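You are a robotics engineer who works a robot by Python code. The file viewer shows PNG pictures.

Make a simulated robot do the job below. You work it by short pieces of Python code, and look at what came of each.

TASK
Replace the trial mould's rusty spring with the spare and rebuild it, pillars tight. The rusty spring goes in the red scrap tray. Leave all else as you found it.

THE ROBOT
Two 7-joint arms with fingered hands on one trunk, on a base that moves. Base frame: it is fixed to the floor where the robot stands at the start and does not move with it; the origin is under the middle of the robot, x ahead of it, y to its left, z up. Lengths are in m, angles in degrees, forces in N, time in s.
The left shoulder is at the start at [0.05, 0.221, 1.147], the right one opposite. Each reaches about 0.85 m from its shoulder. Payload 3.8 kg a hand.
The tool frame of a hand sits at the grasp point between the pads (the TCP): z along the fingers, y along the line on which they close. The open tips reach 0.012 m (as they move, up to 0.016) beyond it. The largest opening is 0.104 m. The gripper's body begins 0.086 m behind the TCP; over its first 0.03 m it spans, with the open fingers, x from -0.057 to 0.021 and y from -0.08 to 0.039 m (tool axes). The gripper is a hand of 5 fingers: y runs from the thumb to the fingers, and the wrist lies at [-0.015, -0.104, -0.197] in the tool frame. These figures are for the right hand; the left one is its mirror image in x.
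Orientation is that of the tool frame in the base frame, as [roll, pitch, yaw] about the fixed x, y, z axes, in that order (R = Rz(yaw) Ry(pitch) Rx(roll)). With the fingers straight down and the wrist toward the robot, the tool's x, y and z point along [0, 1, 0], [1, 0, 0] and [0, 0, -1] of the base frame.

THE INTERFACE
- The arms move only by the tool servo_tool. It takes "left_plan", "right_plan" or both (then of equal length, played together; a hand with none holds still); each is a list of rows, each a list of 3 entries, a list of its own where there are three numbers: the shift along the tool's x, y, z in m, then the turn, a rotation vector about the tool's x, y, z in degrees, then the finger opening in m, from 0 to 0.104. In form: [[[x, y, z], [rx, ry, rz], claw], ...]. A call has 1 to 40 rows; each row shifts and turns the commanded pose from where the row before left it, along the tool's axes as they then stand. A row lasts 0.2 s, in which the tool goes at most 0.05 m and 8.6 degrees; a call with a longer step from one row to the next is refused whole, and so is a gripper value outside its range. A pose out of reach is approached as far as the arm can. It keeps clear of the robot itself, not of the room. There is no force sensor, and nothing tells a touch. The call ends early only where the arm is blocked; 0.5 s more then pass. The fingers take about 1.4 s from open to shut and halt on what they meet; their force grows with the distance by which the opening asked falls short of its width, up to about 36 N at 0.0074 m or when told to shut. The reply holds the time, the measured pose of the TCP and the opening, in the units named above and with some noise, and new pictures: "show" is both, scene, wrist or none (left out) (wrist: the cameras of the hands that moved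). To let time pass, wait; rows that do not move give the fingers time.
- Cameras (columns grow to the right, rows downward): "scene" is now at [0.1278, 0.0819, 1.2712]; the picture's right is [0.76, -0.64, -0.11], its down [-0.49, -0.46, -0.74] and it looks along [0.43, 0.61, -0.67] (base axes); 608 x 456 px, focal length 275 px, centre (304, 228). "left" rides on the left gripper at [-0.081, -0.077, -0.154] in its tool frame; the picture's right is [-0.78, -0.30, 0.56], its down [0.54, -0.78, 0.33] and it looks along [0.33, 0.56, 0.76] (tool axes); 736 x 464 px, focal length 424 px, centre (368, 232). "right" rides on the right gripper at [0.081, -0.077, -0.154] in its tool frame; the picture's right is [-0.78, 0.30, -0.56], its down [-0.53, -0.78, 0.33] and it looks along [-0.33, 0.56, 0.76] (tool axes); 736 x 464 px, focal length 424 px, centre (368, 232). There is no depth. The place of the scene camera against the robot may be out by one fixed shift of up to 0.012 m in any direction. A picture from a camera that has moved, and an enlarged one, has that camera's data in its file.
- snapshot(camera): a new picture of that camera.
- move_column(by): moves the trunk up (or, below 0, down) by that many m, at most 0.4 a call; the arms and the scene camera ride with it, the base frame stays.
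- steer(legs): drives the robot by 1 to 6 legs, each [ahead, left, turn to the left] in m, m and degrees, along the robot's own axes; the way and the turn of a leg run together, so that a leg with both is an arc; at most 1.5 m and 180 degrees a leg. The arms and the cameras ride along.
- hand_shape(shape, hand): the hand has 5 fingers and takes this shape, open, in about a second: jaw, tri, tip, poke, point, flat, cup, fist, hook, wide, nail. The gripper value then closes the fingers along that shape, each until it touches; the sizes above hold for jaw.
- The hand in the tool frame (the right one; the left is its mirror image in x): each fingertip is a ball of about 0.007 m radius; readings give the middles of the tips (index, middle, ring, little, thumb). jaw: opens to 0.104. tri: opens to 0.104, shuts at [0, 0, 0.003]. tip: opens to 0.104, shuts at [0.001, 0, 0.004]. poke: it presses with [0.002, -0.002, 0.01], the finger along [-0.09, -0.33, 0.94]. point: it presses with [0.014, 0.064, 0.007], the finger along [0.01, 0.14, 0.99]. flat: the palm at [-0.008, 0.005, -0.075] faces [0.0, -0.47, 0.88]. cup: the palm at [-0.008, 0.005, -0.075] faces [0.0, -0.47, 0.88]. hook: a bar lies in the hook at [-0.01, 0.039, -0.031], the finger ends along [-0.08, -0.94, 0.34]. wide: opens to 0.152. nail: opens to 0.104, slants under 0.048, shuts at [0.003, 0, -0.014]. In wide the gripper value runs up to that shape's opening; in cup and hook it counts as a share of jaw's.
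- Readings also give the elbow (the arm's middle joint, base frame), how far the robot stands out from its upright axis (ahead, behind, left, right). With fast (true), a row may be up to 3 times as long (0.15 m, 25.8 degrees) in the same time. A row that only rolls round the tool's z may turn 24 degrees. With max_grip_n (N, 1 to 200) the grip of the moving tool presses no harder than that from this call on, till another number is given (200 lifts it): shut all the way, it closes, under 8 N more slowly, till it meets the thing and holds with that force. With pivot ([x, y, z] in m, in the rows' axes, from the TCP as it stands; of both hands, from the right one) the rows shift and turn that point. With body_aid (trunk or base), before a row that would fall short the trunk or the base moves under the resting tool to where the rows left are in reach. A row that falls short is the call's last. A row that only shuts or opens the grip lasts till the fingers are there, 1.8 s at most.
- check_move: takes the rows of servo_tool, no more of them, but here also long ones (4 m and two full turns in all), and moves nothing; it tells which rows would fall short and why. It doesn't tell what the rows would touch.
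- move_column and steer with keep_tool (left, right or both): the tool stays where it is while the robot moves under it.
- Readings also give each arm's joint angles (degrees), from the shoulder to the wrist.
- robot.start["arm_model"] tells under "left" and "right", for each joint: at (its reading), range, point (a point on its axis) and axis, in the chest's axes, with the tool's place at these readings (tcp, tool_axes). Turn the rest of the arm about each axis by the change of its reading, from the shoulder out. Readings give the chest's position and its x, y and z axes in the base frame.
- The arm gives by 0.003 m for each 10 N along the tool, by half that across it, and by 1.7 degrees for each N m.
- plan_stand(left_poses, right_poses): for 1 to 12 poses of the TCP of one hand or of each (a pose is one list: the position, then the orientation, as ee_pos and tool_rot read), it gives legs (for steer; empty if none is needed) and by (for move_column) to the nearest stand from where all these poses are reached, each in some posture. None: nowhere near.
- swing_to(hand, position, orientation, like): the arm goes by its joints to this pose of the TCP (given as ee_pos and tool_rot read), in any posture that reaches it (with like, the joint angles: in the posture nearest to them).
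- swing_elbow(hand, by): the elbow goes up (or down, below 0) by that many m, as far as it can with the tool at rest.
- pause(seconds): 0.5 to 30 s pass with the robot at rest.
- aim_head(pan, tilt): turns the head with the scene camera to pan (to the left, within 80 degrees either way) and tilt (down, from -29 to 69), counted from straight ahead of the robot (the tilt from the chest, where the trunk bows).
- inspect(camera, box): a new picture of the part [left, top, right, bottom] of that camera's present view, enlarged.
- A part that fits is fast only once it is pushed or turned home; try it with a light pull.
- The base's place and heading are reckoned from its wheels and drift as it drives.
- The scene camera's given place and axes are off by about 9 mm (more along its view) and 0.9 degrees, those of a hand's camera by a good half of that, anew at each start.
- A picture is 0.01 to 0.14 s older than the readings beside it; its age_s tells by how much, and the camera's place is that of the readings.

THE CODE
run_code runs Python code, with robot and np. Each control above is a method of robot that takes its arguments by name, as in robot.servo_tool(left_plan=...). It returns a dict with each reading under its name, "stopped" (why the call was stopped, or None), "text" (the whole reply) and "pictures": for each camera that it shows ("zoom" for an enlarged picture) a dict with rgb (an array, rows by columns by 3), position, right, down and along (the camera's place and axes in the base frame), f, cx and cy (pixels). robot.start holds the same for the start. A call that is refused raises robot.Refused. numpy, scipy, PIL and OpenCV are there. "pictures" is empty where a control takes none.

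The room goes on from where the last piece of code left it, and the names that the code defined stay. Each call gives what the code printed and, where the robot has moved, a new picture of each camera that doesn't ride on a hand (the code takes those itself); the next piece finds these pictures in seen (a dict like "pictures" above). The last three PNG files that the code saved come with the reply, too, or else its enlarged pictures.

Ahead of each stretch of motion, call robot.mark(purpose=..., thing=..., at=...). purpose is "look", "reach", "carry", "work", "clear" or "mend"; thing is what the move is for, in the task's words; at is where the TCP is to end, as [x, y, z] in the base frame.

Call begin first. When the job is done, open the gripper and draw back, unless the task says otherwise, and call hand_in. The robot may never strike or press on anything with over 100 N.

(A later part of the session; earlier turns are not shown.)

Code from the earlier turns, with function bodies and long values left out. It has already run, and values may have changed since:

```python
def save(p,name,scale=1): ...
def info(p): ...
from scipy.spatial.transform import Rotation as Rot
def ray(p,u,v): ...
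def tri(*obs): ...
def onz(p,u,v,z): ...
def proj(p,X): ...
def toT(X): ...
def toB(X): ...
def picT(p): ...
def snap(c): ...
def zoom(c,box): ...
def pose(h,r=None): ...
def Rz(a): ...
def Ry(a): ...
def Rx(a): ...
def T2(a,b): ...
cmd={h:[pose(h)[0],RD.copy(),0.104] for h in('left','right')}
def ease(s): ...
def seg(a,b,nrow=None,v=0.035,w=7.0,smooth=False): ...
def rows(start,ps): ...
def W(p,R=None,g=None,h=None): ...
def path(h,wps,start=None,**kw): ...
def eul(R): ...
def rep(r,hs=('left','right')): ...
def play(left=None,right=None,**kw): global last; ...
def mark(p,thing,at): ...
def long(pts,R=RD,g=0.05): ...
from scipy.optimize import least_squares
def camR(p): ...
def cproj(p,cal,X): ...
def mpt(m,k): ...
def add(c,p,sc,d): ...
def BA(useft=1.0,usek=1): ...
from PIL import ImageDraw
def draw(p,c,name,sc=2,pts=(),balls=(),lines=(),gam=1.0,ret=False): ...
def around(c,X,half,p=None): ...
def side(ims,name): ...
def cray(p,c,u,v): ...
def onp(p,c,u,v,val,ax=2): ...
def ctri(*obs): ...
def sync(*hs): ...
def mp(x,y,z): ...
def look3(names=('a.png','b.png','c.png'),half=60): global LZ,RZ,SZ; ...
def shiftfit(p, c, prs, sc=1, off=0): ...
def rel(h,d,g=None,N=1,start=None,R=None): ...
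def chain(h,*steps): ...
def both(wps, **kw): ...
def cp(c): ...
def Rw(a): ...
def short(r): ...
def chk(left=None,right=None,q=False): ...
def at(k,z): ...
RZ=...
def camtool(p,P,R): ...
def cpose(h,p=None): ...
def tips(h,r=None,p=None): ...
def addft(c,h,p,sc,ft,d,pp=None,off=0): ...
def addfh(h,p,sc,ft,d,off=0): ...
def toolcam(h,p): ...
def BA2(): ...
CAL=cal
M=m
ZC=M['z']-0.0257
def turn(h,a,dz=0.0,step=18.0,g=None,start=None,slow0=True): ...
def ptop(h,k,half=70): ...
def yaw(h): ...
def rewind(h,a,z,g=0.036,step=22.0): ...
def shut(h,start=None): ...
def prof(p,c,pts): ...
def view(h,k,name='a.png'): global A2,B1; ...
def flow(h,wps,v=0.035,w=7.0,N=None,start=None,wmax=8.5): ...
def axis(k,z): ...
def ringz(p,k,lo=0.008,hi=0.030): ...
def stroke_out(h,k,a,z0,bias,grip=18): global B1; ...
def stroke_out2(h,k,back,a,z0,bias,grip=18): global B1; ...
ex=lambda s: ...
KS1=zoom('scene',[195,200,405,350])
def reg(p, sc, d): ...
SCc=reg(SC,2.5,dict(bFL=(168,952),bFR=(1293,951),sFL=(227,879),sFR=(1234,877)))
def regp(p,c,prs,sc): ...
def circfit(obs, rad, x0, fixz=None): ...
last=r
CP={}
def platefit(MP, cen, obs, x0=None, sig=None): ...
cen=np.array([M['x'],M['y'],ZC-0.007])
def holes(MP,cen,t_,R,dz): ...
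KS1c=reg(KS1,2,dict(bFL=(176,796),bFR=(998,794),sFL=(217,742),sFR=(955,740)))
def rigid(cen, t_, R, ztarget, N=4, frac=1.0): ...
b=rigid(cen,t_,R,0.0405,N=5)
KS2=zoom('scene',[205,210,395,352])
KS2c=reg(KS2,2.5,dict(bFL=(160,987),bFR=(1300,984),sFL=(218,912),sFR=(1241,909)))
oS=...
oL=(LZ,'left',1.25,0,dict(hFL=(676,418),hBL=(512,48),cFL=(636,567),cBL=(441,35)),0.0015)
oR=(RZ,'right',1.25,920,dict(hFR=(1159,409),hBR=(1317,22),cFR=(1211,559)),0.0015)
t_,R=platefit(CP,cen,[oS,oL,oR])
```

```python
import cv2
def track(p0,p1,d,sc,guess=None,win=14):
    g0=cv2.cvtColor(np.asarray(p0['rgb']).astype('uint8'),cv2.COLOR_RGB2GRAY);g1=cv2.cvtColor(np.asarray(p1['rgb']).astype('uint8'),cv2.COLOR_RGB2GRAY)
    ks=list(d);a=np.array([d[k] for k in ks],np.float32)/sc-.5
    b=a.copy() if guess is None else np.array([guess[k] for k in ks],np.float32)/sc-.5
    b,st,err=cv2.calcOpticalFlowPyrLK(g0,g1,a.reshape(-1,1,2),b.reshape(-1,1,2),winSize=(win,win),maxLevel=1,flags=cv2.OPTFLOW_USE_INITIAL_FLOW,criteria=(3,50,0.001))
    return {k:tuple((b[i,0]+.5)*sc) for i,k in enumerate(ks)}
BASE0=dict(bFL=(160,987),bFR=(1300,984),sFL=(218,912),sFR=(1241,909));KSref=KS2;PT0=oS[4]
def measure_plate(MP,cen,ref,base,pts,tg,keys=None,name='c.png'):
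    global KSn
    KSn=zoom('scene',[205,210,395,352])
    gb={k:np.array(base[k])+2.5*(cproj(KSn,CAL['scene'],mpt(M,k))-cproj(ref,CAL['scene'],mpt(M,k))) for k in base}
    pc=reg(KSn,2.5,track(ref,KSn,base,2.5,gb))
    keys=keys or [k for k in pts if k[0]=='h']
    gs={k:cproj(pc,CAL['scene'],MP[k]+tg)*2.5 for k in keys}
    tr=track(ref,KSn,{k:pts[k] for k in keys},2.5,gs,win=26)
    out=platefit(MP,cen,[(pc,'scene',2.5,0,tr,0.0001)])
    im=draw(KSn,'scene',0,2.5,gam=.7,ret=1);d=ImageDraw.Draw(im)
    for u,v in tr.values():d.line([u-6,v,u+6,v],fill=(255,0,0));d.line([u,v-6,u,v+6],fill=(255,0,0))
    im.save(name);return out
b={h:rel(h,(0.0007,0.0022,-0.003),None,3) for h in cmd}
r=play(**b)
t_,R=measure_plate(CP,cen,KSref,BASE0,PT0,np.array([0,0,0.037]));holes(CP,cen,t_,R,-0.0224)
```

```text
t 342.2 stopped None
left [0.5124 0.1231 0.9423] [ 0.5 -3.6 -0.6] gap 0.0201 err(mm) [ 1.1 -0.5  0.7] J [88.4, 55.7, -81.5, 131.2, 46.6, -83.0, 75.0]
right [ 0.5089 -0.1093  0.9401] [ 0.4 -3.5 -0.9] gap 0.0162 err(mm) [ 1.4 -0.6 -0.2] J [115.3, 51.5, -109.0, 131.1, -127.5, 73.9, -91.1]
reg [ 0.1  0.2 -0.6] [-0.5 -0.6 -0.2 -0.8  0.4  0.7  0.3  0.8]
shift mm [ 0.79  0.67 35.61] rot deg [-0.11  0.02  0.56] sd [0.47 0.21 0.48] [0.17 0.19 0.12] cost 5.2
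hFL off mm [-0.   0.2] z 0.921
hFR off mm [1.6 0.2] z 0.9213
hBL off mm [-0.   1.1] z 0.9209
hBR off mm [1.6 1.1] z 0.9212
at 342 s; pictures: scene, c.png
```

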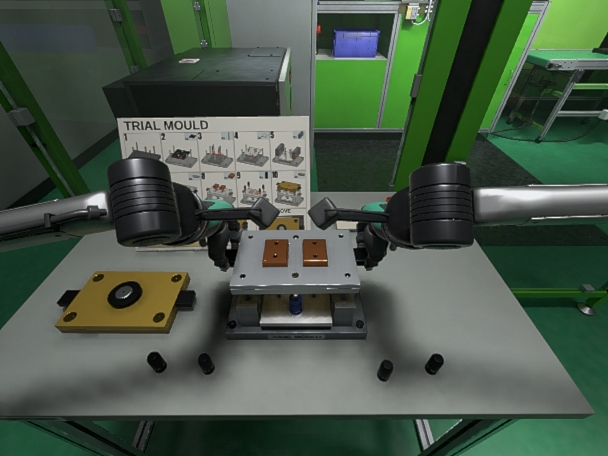

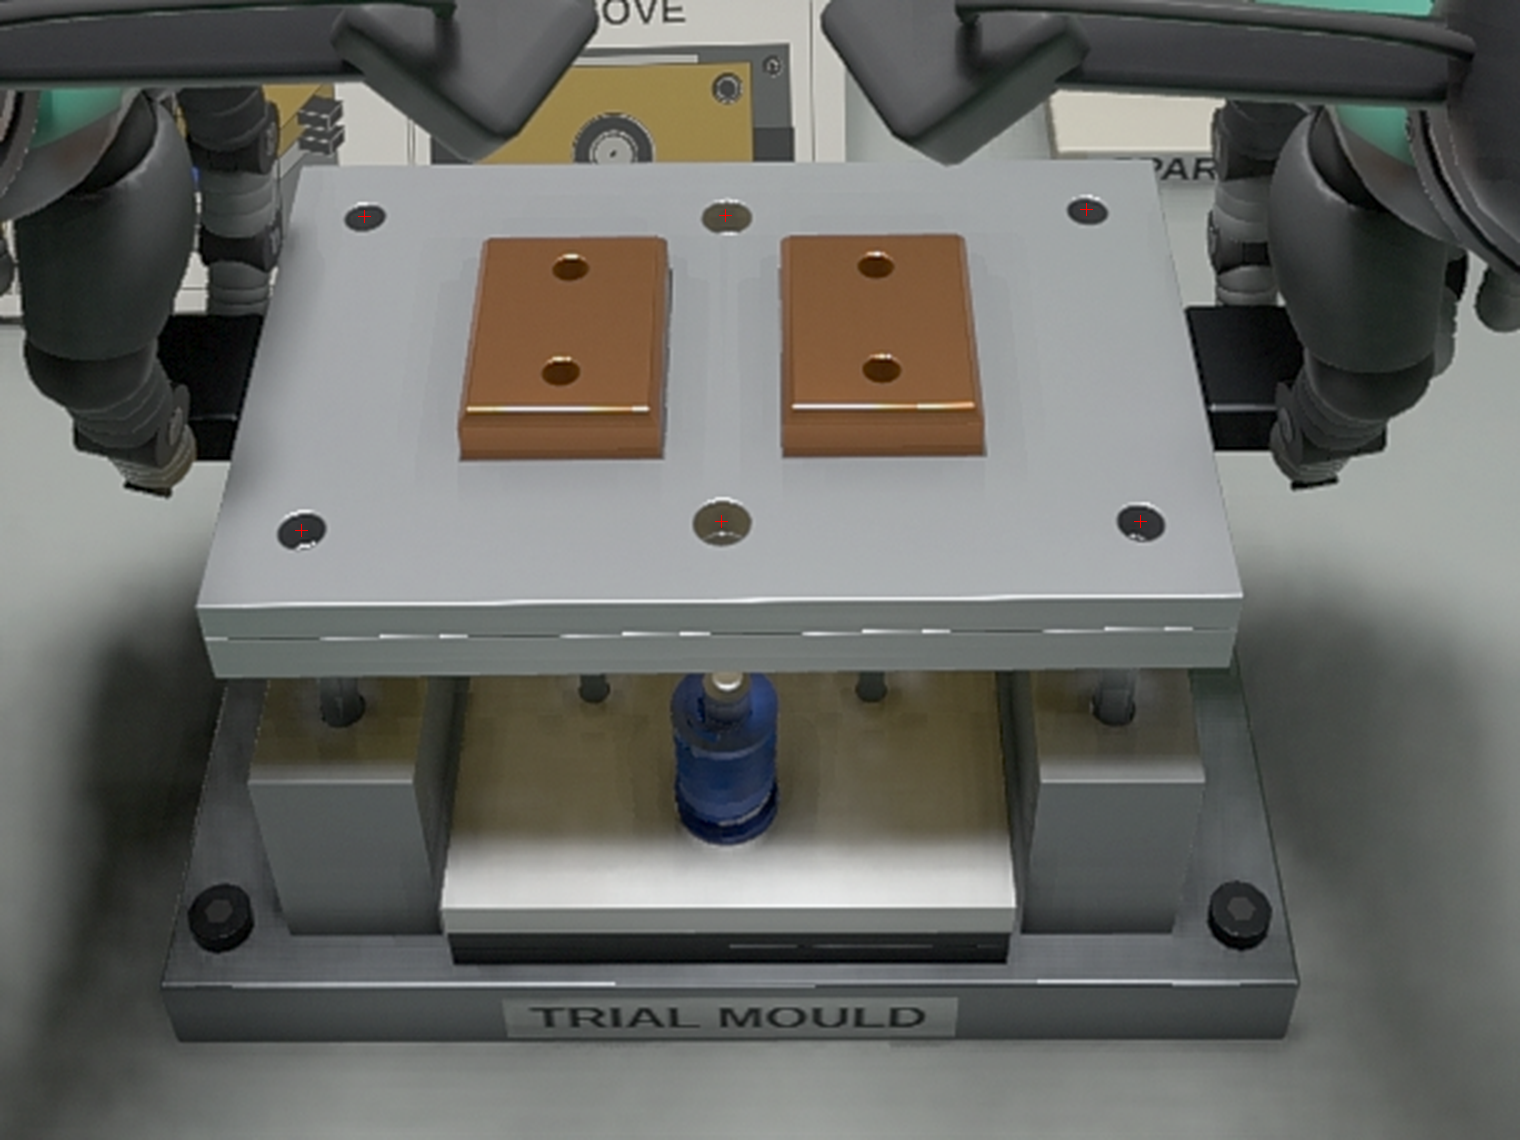

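```python
r=play(left=chain('left',((0,-0.0004,0),None,1),((0,0,-0.007),None,4)),right=chain('right',((-0.0014,-0.0004,0),None,1),((0,0,-0.007),None,4)))
t_,R=measure_plate(CP,cen,KSref,BASE0,PT0,np.array([0,0,0.030]));holes(CP,cen,t_,R,-0.0224)
look3(('b.png',))
```

```text
t 343.5 stopped None
left [0.512  0.1236 0.9361] [ 0.5 -3.6 -0.8] gap 0.0207 err(mm) [0.7 0.5 1.5] J [87.7, 55.7, -81.9, 131.1, 45.5, -82.5, 75.2]
right [ 0.5073 -0.1101  0.9351] [ 0.4 -3.7 -1.1] gap 0.0162 err(mm) [ 1.2 -1.   1.8] J [114.5, 51.6, -109.5, 131.4, -128.8, 73.8, -90.4]
reg [-0.   0.3 -0.2] [-0.7 -0.7 -0.1 -0.9  0.6  0.8  0.2  0.8]
shift mm [-3.2  -0.31 34.62] rot deg [-3.38 -2.07 -1.22] sd [0.46 0.21 0.49] [0.18 0.2  0.12] cost 200.3
hFL off mm [-0.8 -0.5] z 0.9137
hFR off mm [-4.4 -0.2] z 0.9233
hBL off mm [-0.9 -2.3] z 0.917
hBR off mm [-4.5 -2. ] z 0.9266
at 344 s; pictures: scene, c.png, b.png
```

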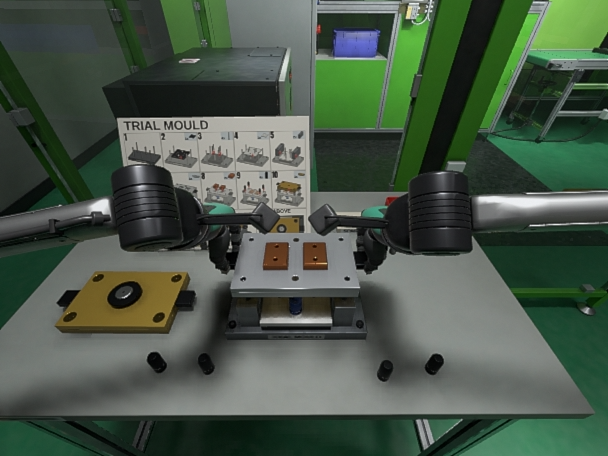

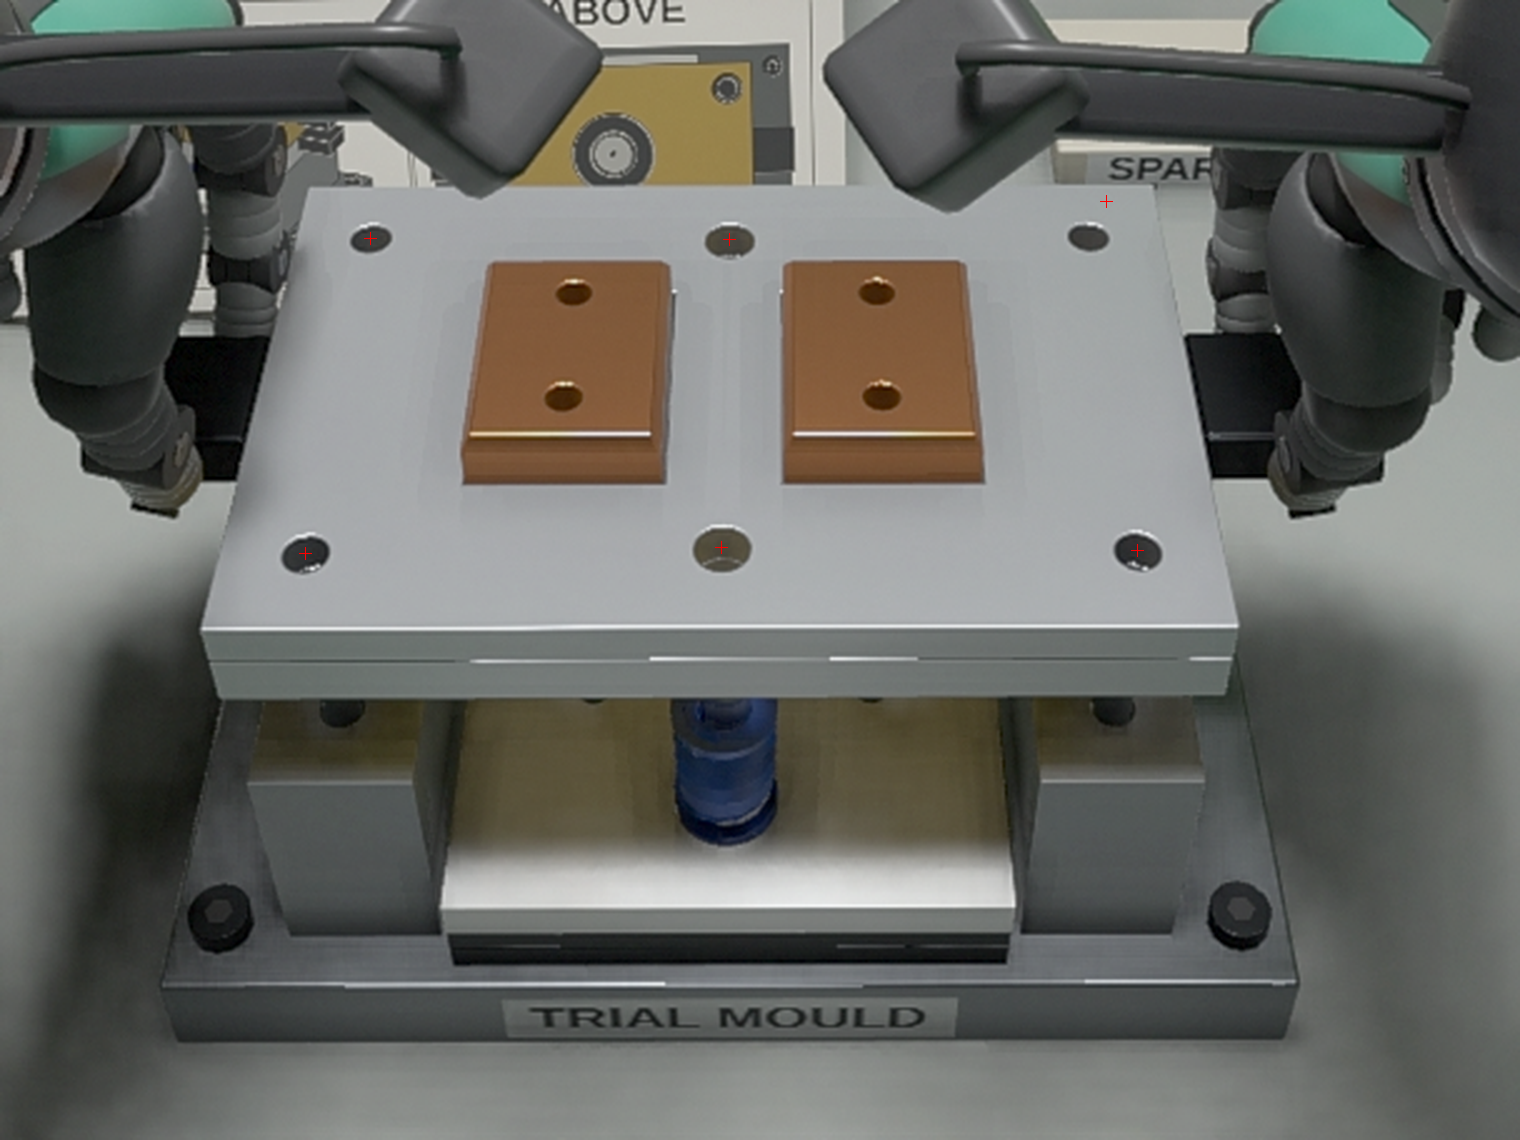

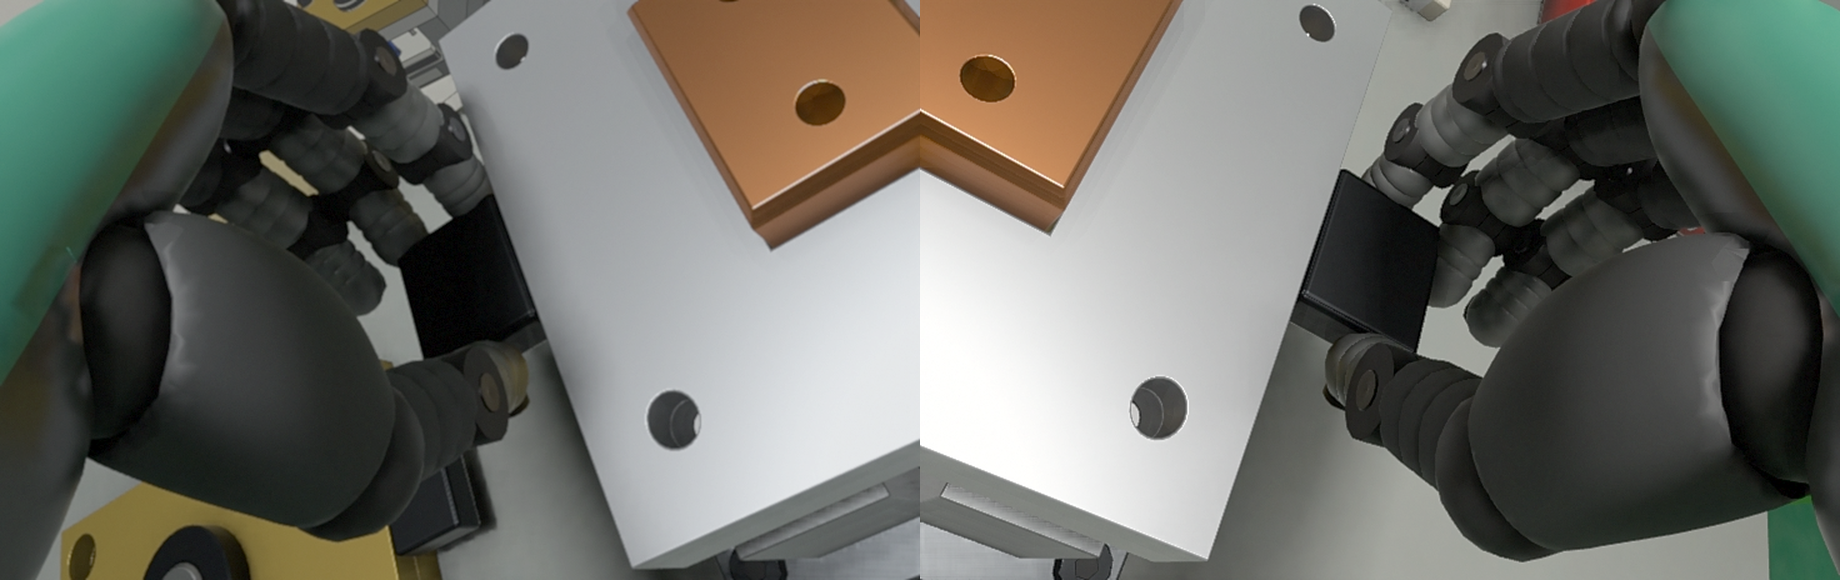

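```python
pc=reg(KSn,2.5,BASE0)
t_,R=platefit(CP,cen,[(pc,'scene',2.5,0,dict(cFL=(201,631),cFR=(1239,626),cBL=(308,187),cBR=(1153,185),hFL=(305,553),hFR=(1138,550),hBL=(371,238),hBR=(1089,236),hF=(722,548),hB=(729,240),dFL=(219,699),dFR=(1225,694)),0.0001)]);holes(CP,cen,t_,R,-0.0224)
if abs(t_[2]-0.029)<0.003:
    r=play(**{h:rel(h,(0,0,-0.016),None,5) for h in cmd})
    look3(('b.png',));KSn=zoom('scene',[205,210,395,352]);draw(KSn,'scene','c.png',2.5,gam=.7)
```

```text
reg [-0.   0.3 -0.3] [-0.4 -0.6 -0.1 -0.9  0.4  0.8  0.2  0.7]
shift mm [-1.46  0.44 30.77] rot deg [-0.11  0.19  0.09] sd [0.27 0.2  0.29] [0.12 0.12 0.08] cost 18.1
hFL off mm [-1.6  0.3] z 0.9162
hFR off mm [-1.4  0.3] z 0.9166
hBL off mm [-1.6  0.5] z 0.9159
hBR off mm [-1.4  0.5] z 0.9163
t 344.9 stopped None
left [0.5129 0.1207 0.9264] [ 0.3 -4.2 -1.2] gap 0.0223 err(mm) [ 1.7 -2.5  7.8] J [86.2, 55.6, -82.6, 130.7, 43.4, -81.2, 75.5]
right [ 0.5086 -0.1094  0.9257] [ 0.5 -4.6 -1.1] gap 0.0161 err(mm) [ 2.5 -0.3  8.4] J [113.0, 51.3, -110.2, 131.3, -131.7, 73.2, -89.1]
at 345 s; pictures: scene, b.png, c.png
```

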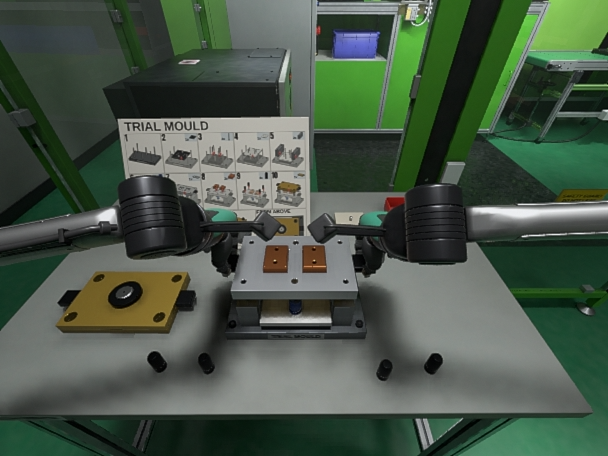

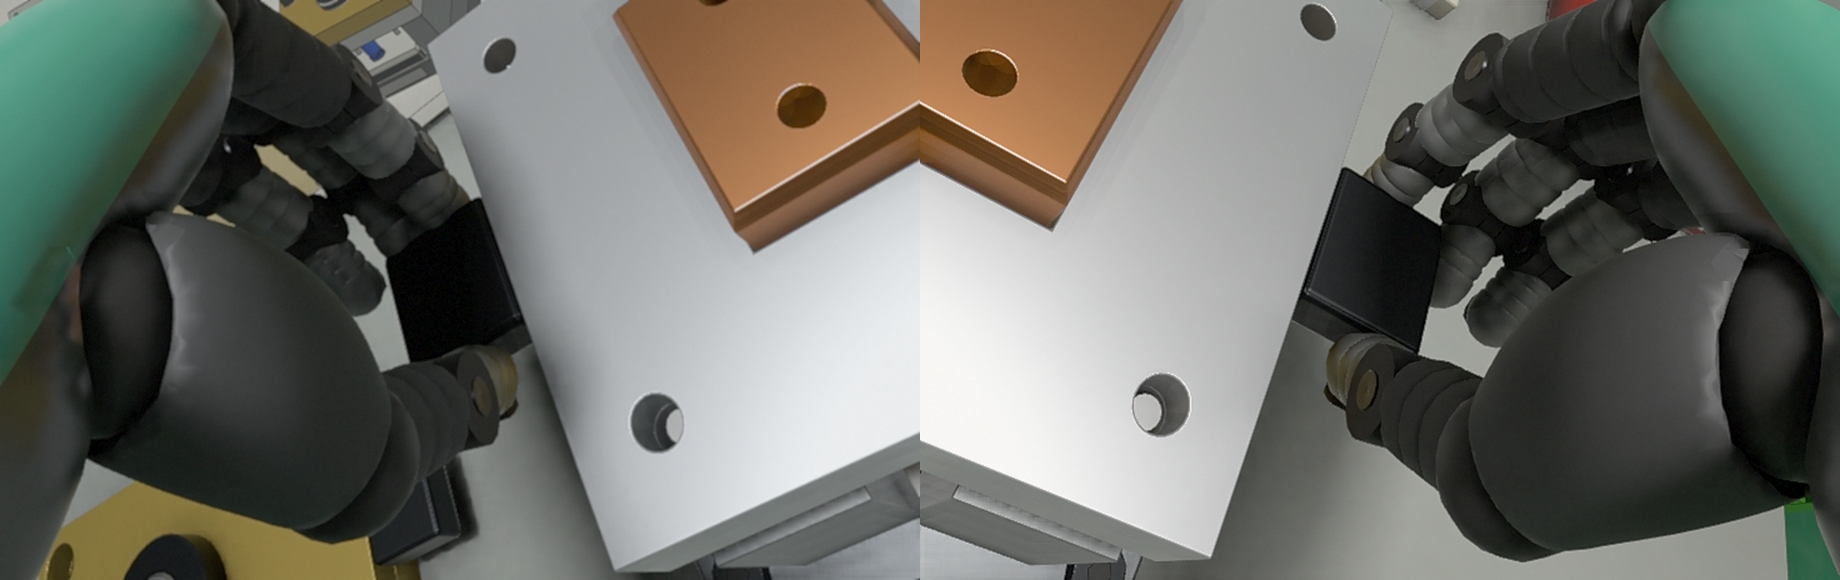

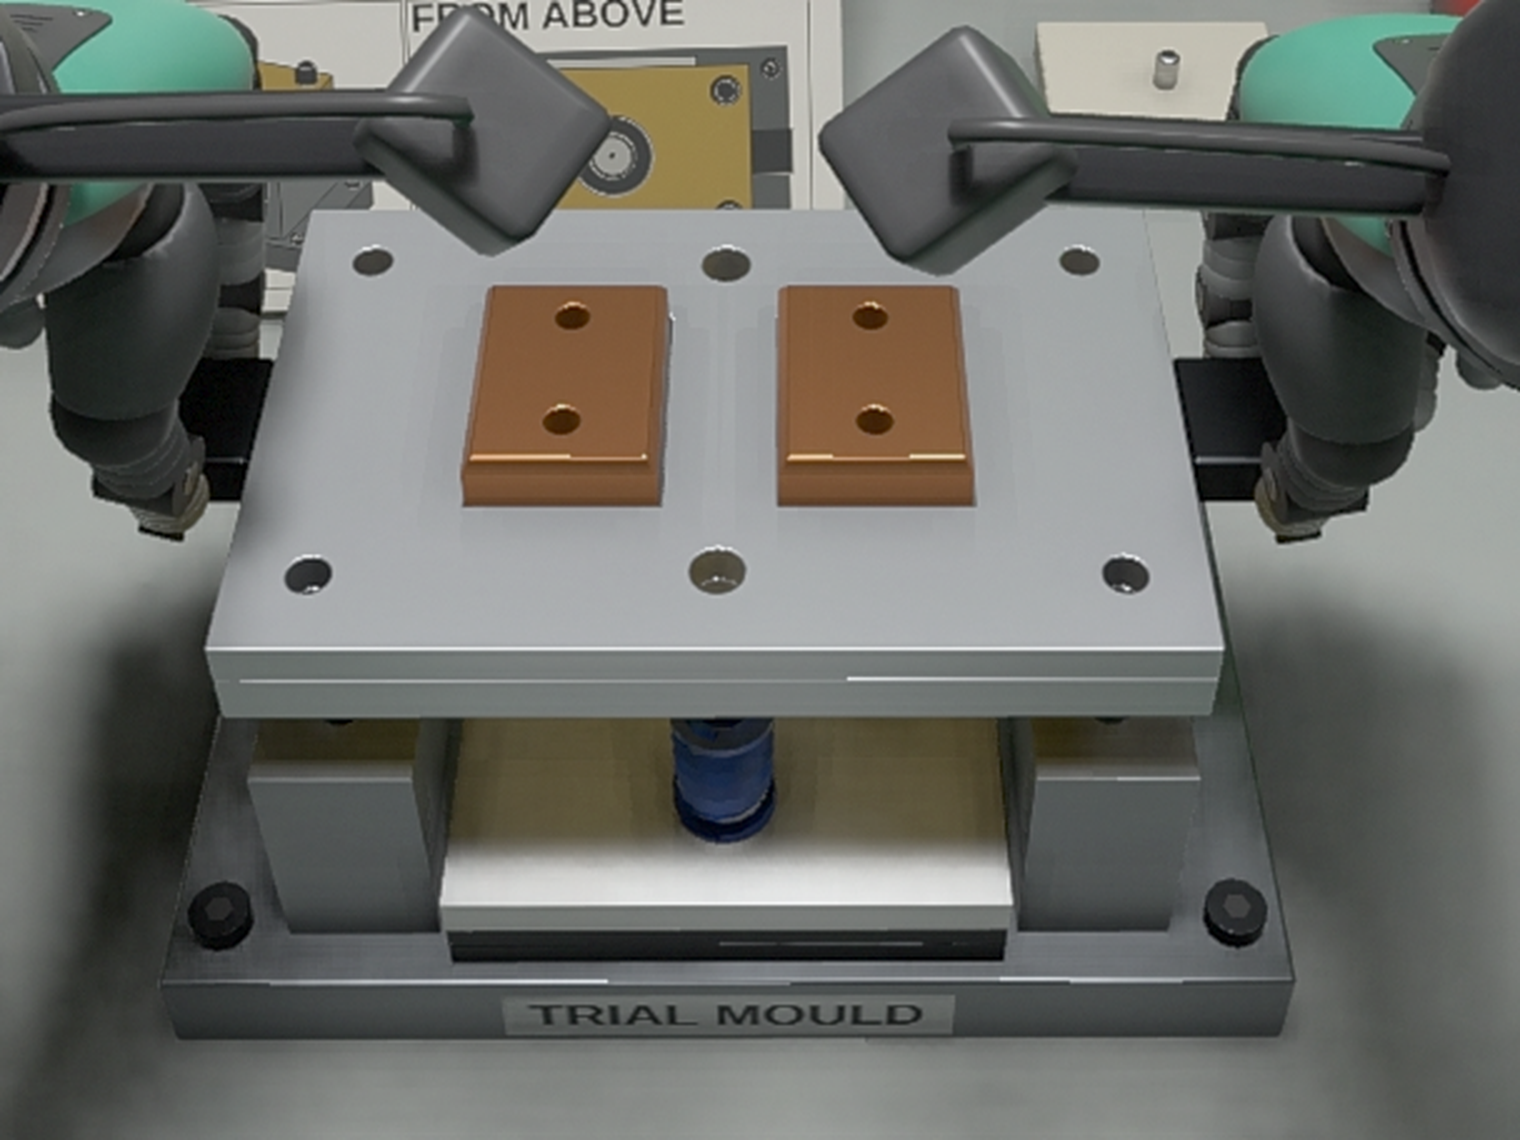

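```python
pc=reg(KSn,2.5,dict(bFL=(159,984),bFR=(1296,981),sFL=(217,909),sFR=(1237,906)))
t_,R=platefit(CP,cen,[(pc,'scene',2.5,0,dict(cFL=(205,650),cFR=(1224,648),cBL=(313,210),cBR=(1142,209),hFL=(308,575),hFR=(1126,574),hBL=(372,261),hBR=(1079,261),hF=(717,571),hB=(726,263),dFL=(223,718),dFR=(1211,714)),0.0001)]);holes(CP,cen,t_,R,-0.0224)
HL=zoom('left',[420,330,520,450]);HR=zoom('right',[205,320,305,440])
side([draw(HL,'left',0,1.25,gam=.6,ret=1),draw(HR,'right',0,1.25,gam=.6,ret=1)],'a.png')
IL=zoom('left',[490,130,650,290]);IR=zoom('right',[80,120,240,280])
side([draw(IL,'left',0,1.25,gam=.5,ret=1),draw(IR,'right',0,1.25,gam=.5,ret=1)],'b.png')
```

```text
reg [ 0.4  0.3 -1. ] [-0.4 -0.6 -0.2 -1.   0.3  0.9  0.3  0.7]
shift mm [-0.58  0.97 22.06] rot deg [-0.04 -0.04 -0.03] sd [0.28 0.21 0.3 ] [0.12 0.12 0.08] cost 24.2
hFL off mm [-0.5  1. ] z 0.9075
hFR off mm [-0.6  1. ] z 0.9076
hBL off mm [-0.5  0.9] z 0.9075
hBR off mm [-0.6  0.9] z 0.9076
at 345 s; pictures: a.png, b.png
```

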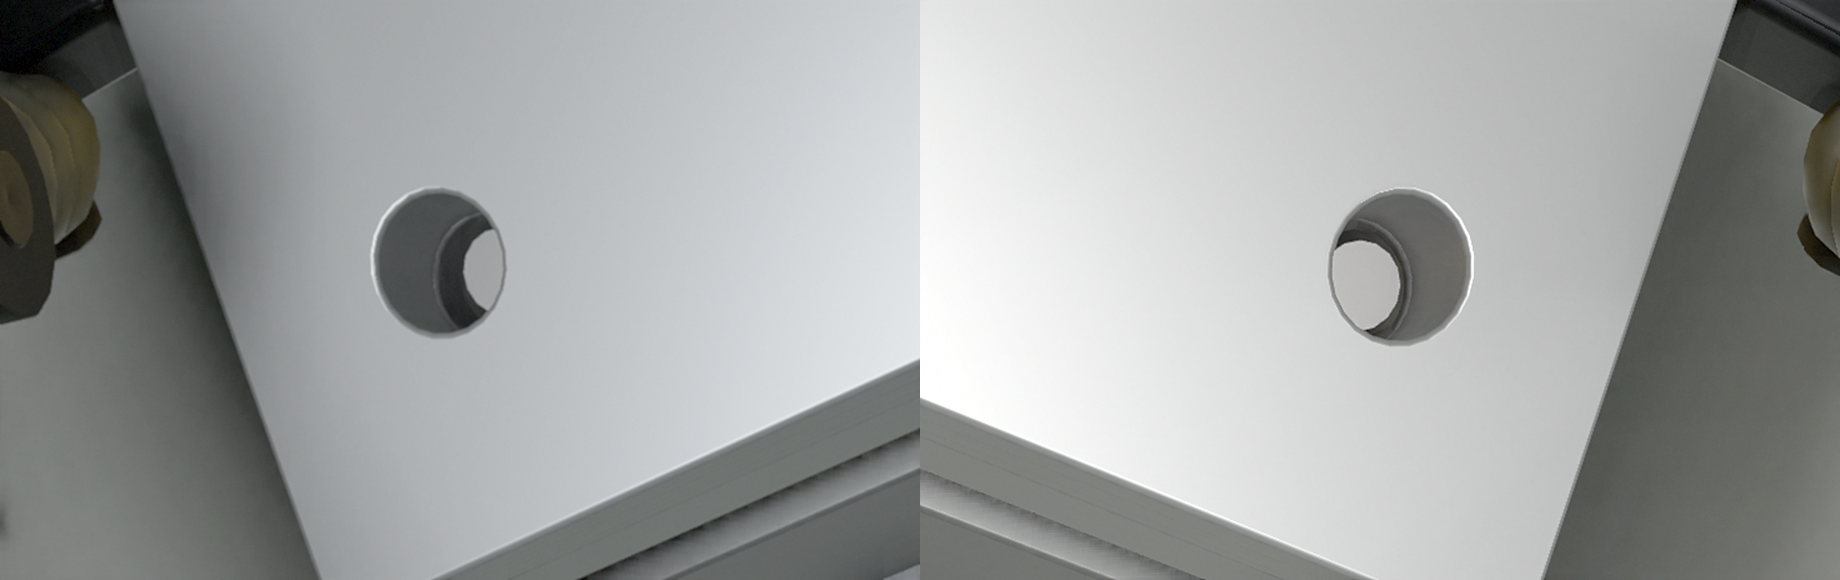

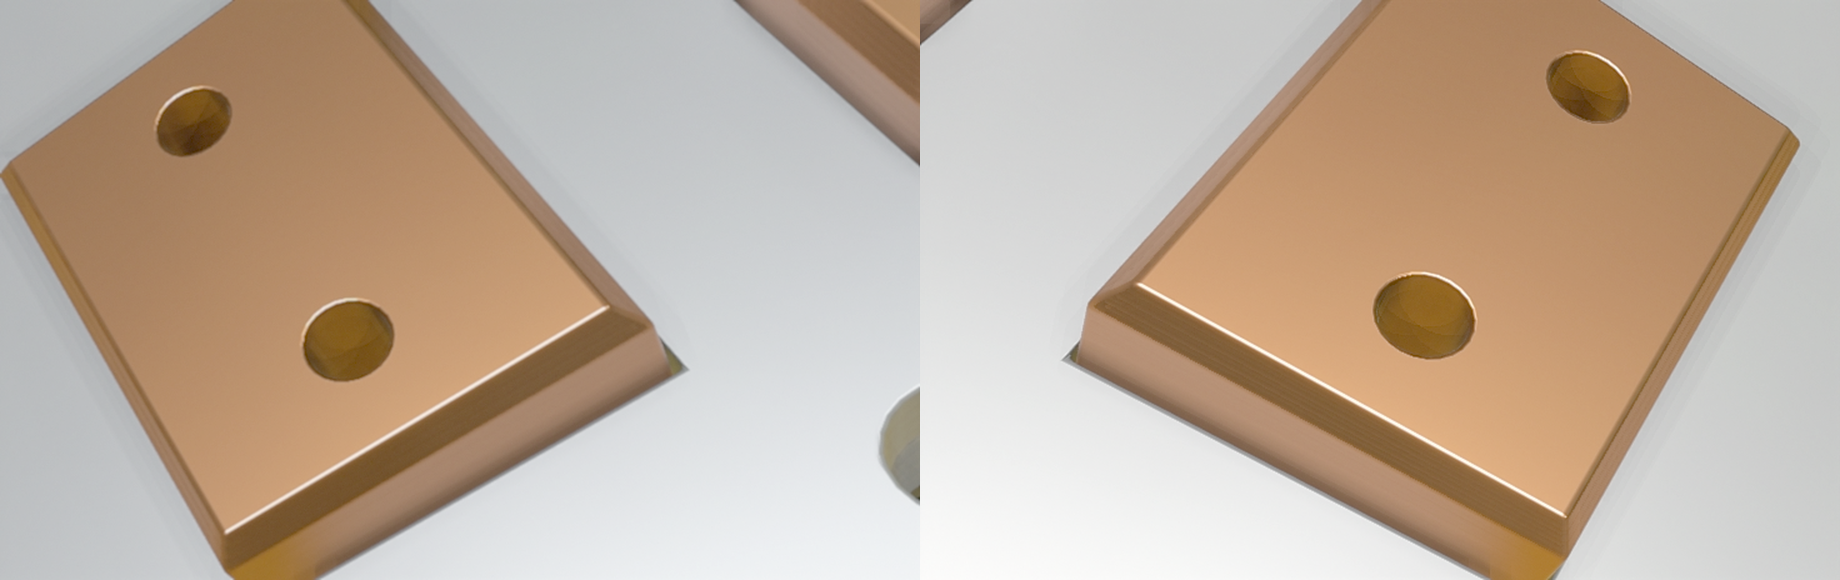

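```python
mark('mend','core plate of the trial mould',cmd['right'][0]+[0.001,-0.0007,0.0085])
KSref=KSn;BASE0=dict(bFL=(159,984),bFR=(1296,981),sFL=(217,909),sFR=(1237,906))
PT0=dict(cFL=(205,650),cFR=(1224,648),cBL=(313,210),cBR=(1142,209),hFL=(308,575),hFR=(1126,574),hBL=(372,261),hBR=(1079,261),hF=(717,571),hB=(726,263),dFL=(223,718),dFR=(1211,714))
r=play(**{h:chain(h,((0.0003,0,0.0075),None,2),((0.0007,-0.0006,0.001),None,1)) for h in cmd})
t_,R=measure_plate(CP,cen,KSref,BASE0,PT0,np.array([0,0,0.0235]),keys=['hFL','hFR','hBL','hBR','hF','hB','cFL','cFR']);holes(CP,cen,t_,R,-0.0224)
HL=zoom('left',[420,330,520,450]);HR=zoom('right',[205,320,305,440])
side([draw(HL,'left',0,1.25,gam=.6,ret=1),draw(HR,'right',0,1.25,gam=.6,ret=1)],'a.png')
```

```text
t 346.0 stopped None
left [0.512  0.1217 0.9278] [ 0.5 -3.3 -1.2] gap 0.0219 err(mm) [-0.3 -0.8  0.7] J [86.4, 55.5, -82.3, 130.6, 44.3, -81.6, 75.2]
right [ 0.5088 -0.1105  0.9269] [ 0.6 -3.8 -0.9] gap 0.016 err(mm) [ 1.6 -0.8  1.1] J [114.2, 51.3, -110.9, 131.2, -130.3, 72.7, -89.5]
reg [ 0.6  0.1 -1.4] [ 0.  -1.1 -0.1 -0.8 -0.2  1.   0.3  1. ]
shift mm [-0.27  0.86 21.23] rot deg [ 0.06 -0.07  0.1 ] sd [0.34 0.21 0.37] [0.17 0.16 0.11] cost 9.5
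hFL off mm [-0.4  0.8] z 0.9067
hFR off mm [-0.1  0.8] z 0.9066
hBL off mm [-0.4  1. ] z 0.9069
hBR off mm [-0.1  1. ] z 0.9067
at 346 s; pictures: scene, c.png, a.png
```

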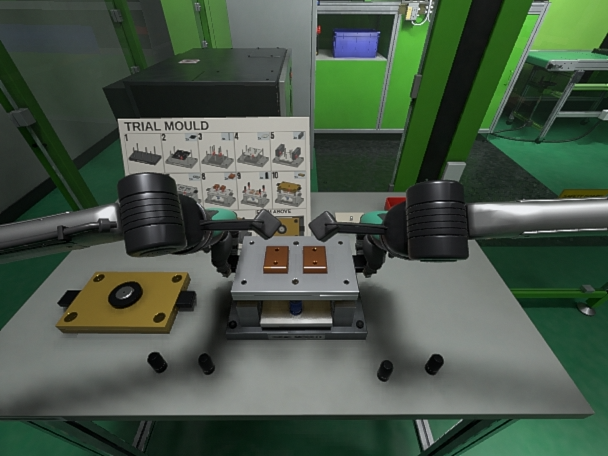

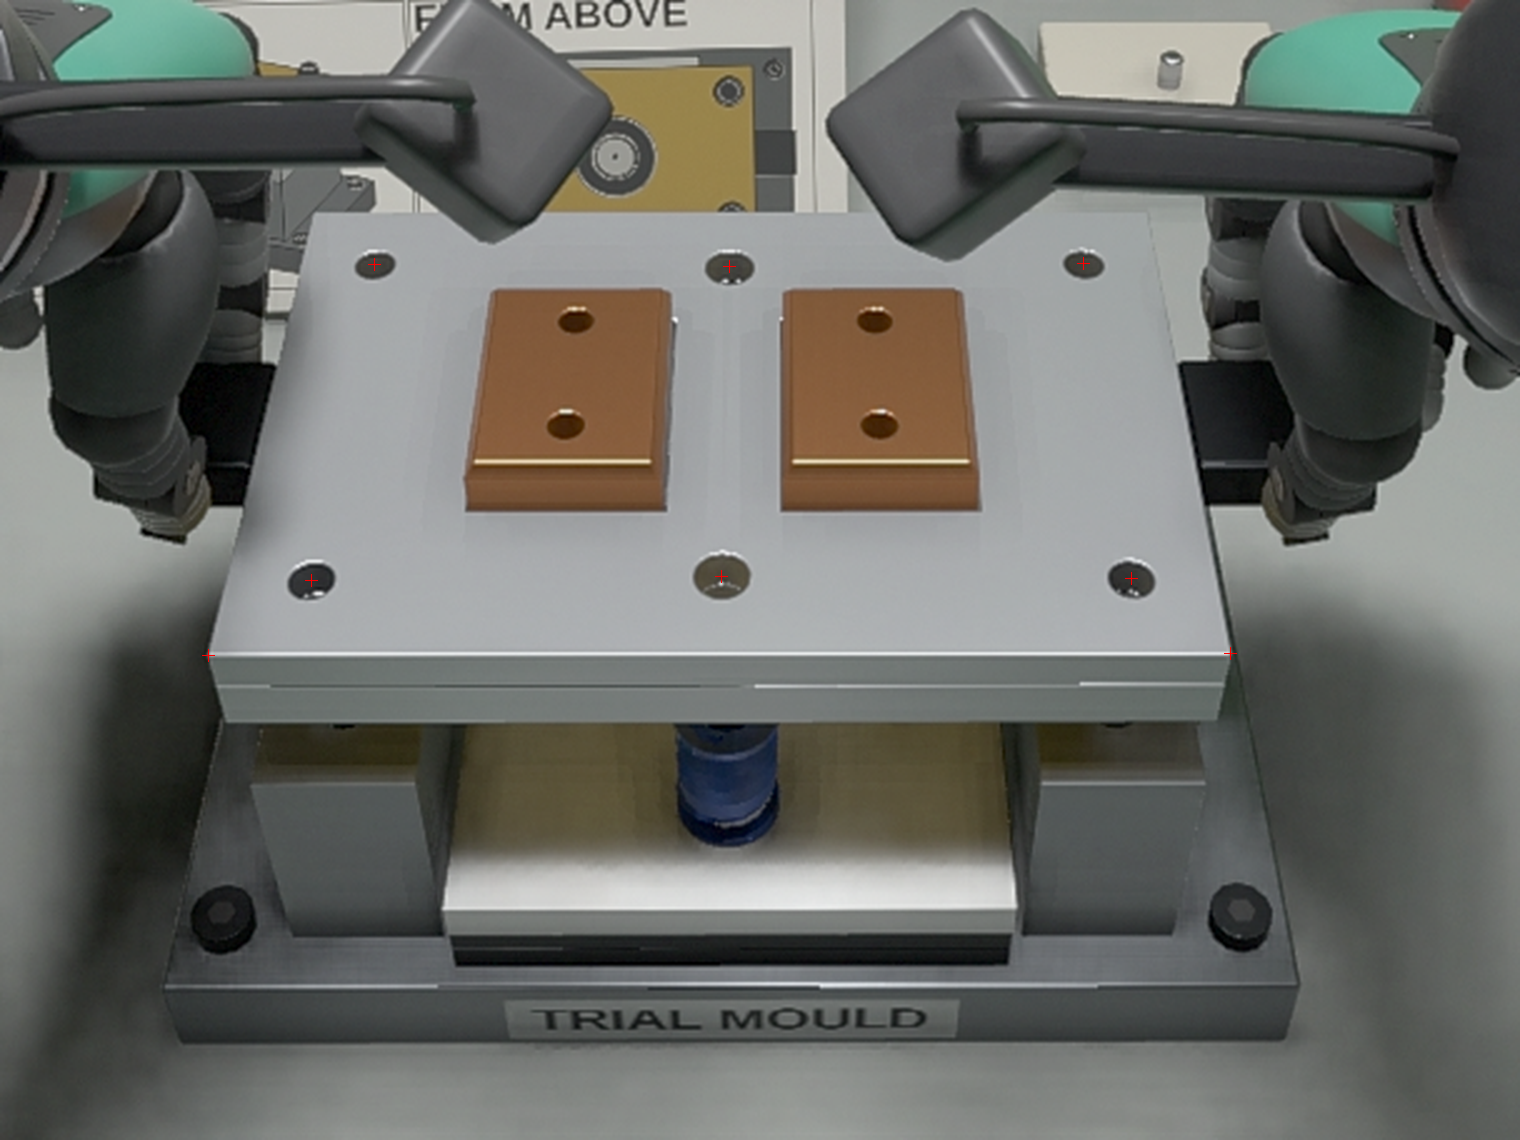

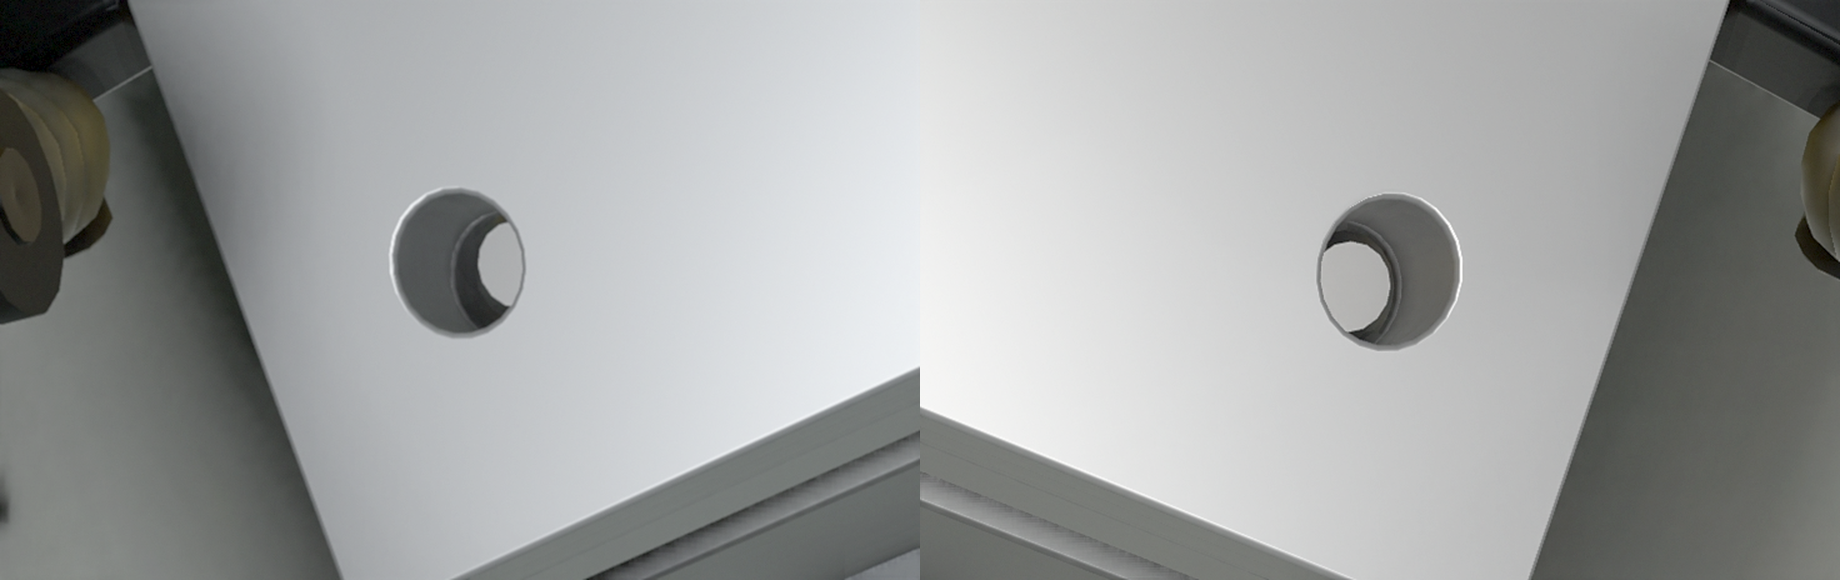

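```python
r=play(**{h:chain(h,((0,-0.0003,0.002),None,1),((0.0001,-0.0009,0),None,1)) for h in cmd})
t_,R=measure_plate(CP,cen,KSref,BASE0,PT0,np.array([0,0,0.0235]),keys=['hFL','hFR','hBL','hBR','hF','hB','cFL','cFR']);holes(CP,cen,t_,R,-0.0224)
HL=zoom('left',[420,330,520,450]);HR=zoom('right',[205,320,305,440])
side([draw(HL,'left',0,1.25,gam=.6,ret=1),draw(HR,'right',0,1.25,gam=.6,ret=1)],'a.png')
```

```text
t 346.7 stopped None
left [0.5125 0.1197 0.9294] [ 0.4 -3.3 -1.3] gap 0.0218 err(mm) [ 0.2 -1.6  0.3] J [86.5, 55.4, -82.2, 130.7, 44.5, -81.8, 75.1]
right [ 0.509  -0.1108  0.9282] [ 0.4 -3.7 -1. ] gap 0.0158 err(mm) [1.8 0.1 0.4] J [114.3, 51.5, -110.8, 131.2, -130.1, 72.7, -89.8]
reg [ 0.4  0.2 -1.3] [-0.3 -0.6 -0.1 -1.2  0.1  0.9  0.2  0.9]
shift mm [-0.27 -0.34 22.67] rot deg [ 0.04 -0.32  0.27] sd [0.34 0.21 0.37] [0.17 0.16 0.11] cost 11.1
hFL off mm [-0.6 -0.5] z 0.908
hFR off mm [ 0.2 -0.5] z 0.9079
hBL off mm [-0.6 -0.1] z 0.9085
hBR off mm [ 0.2 -0.1] z 0.9084
at 347 s; pictures: scene, c.png, a.png
```

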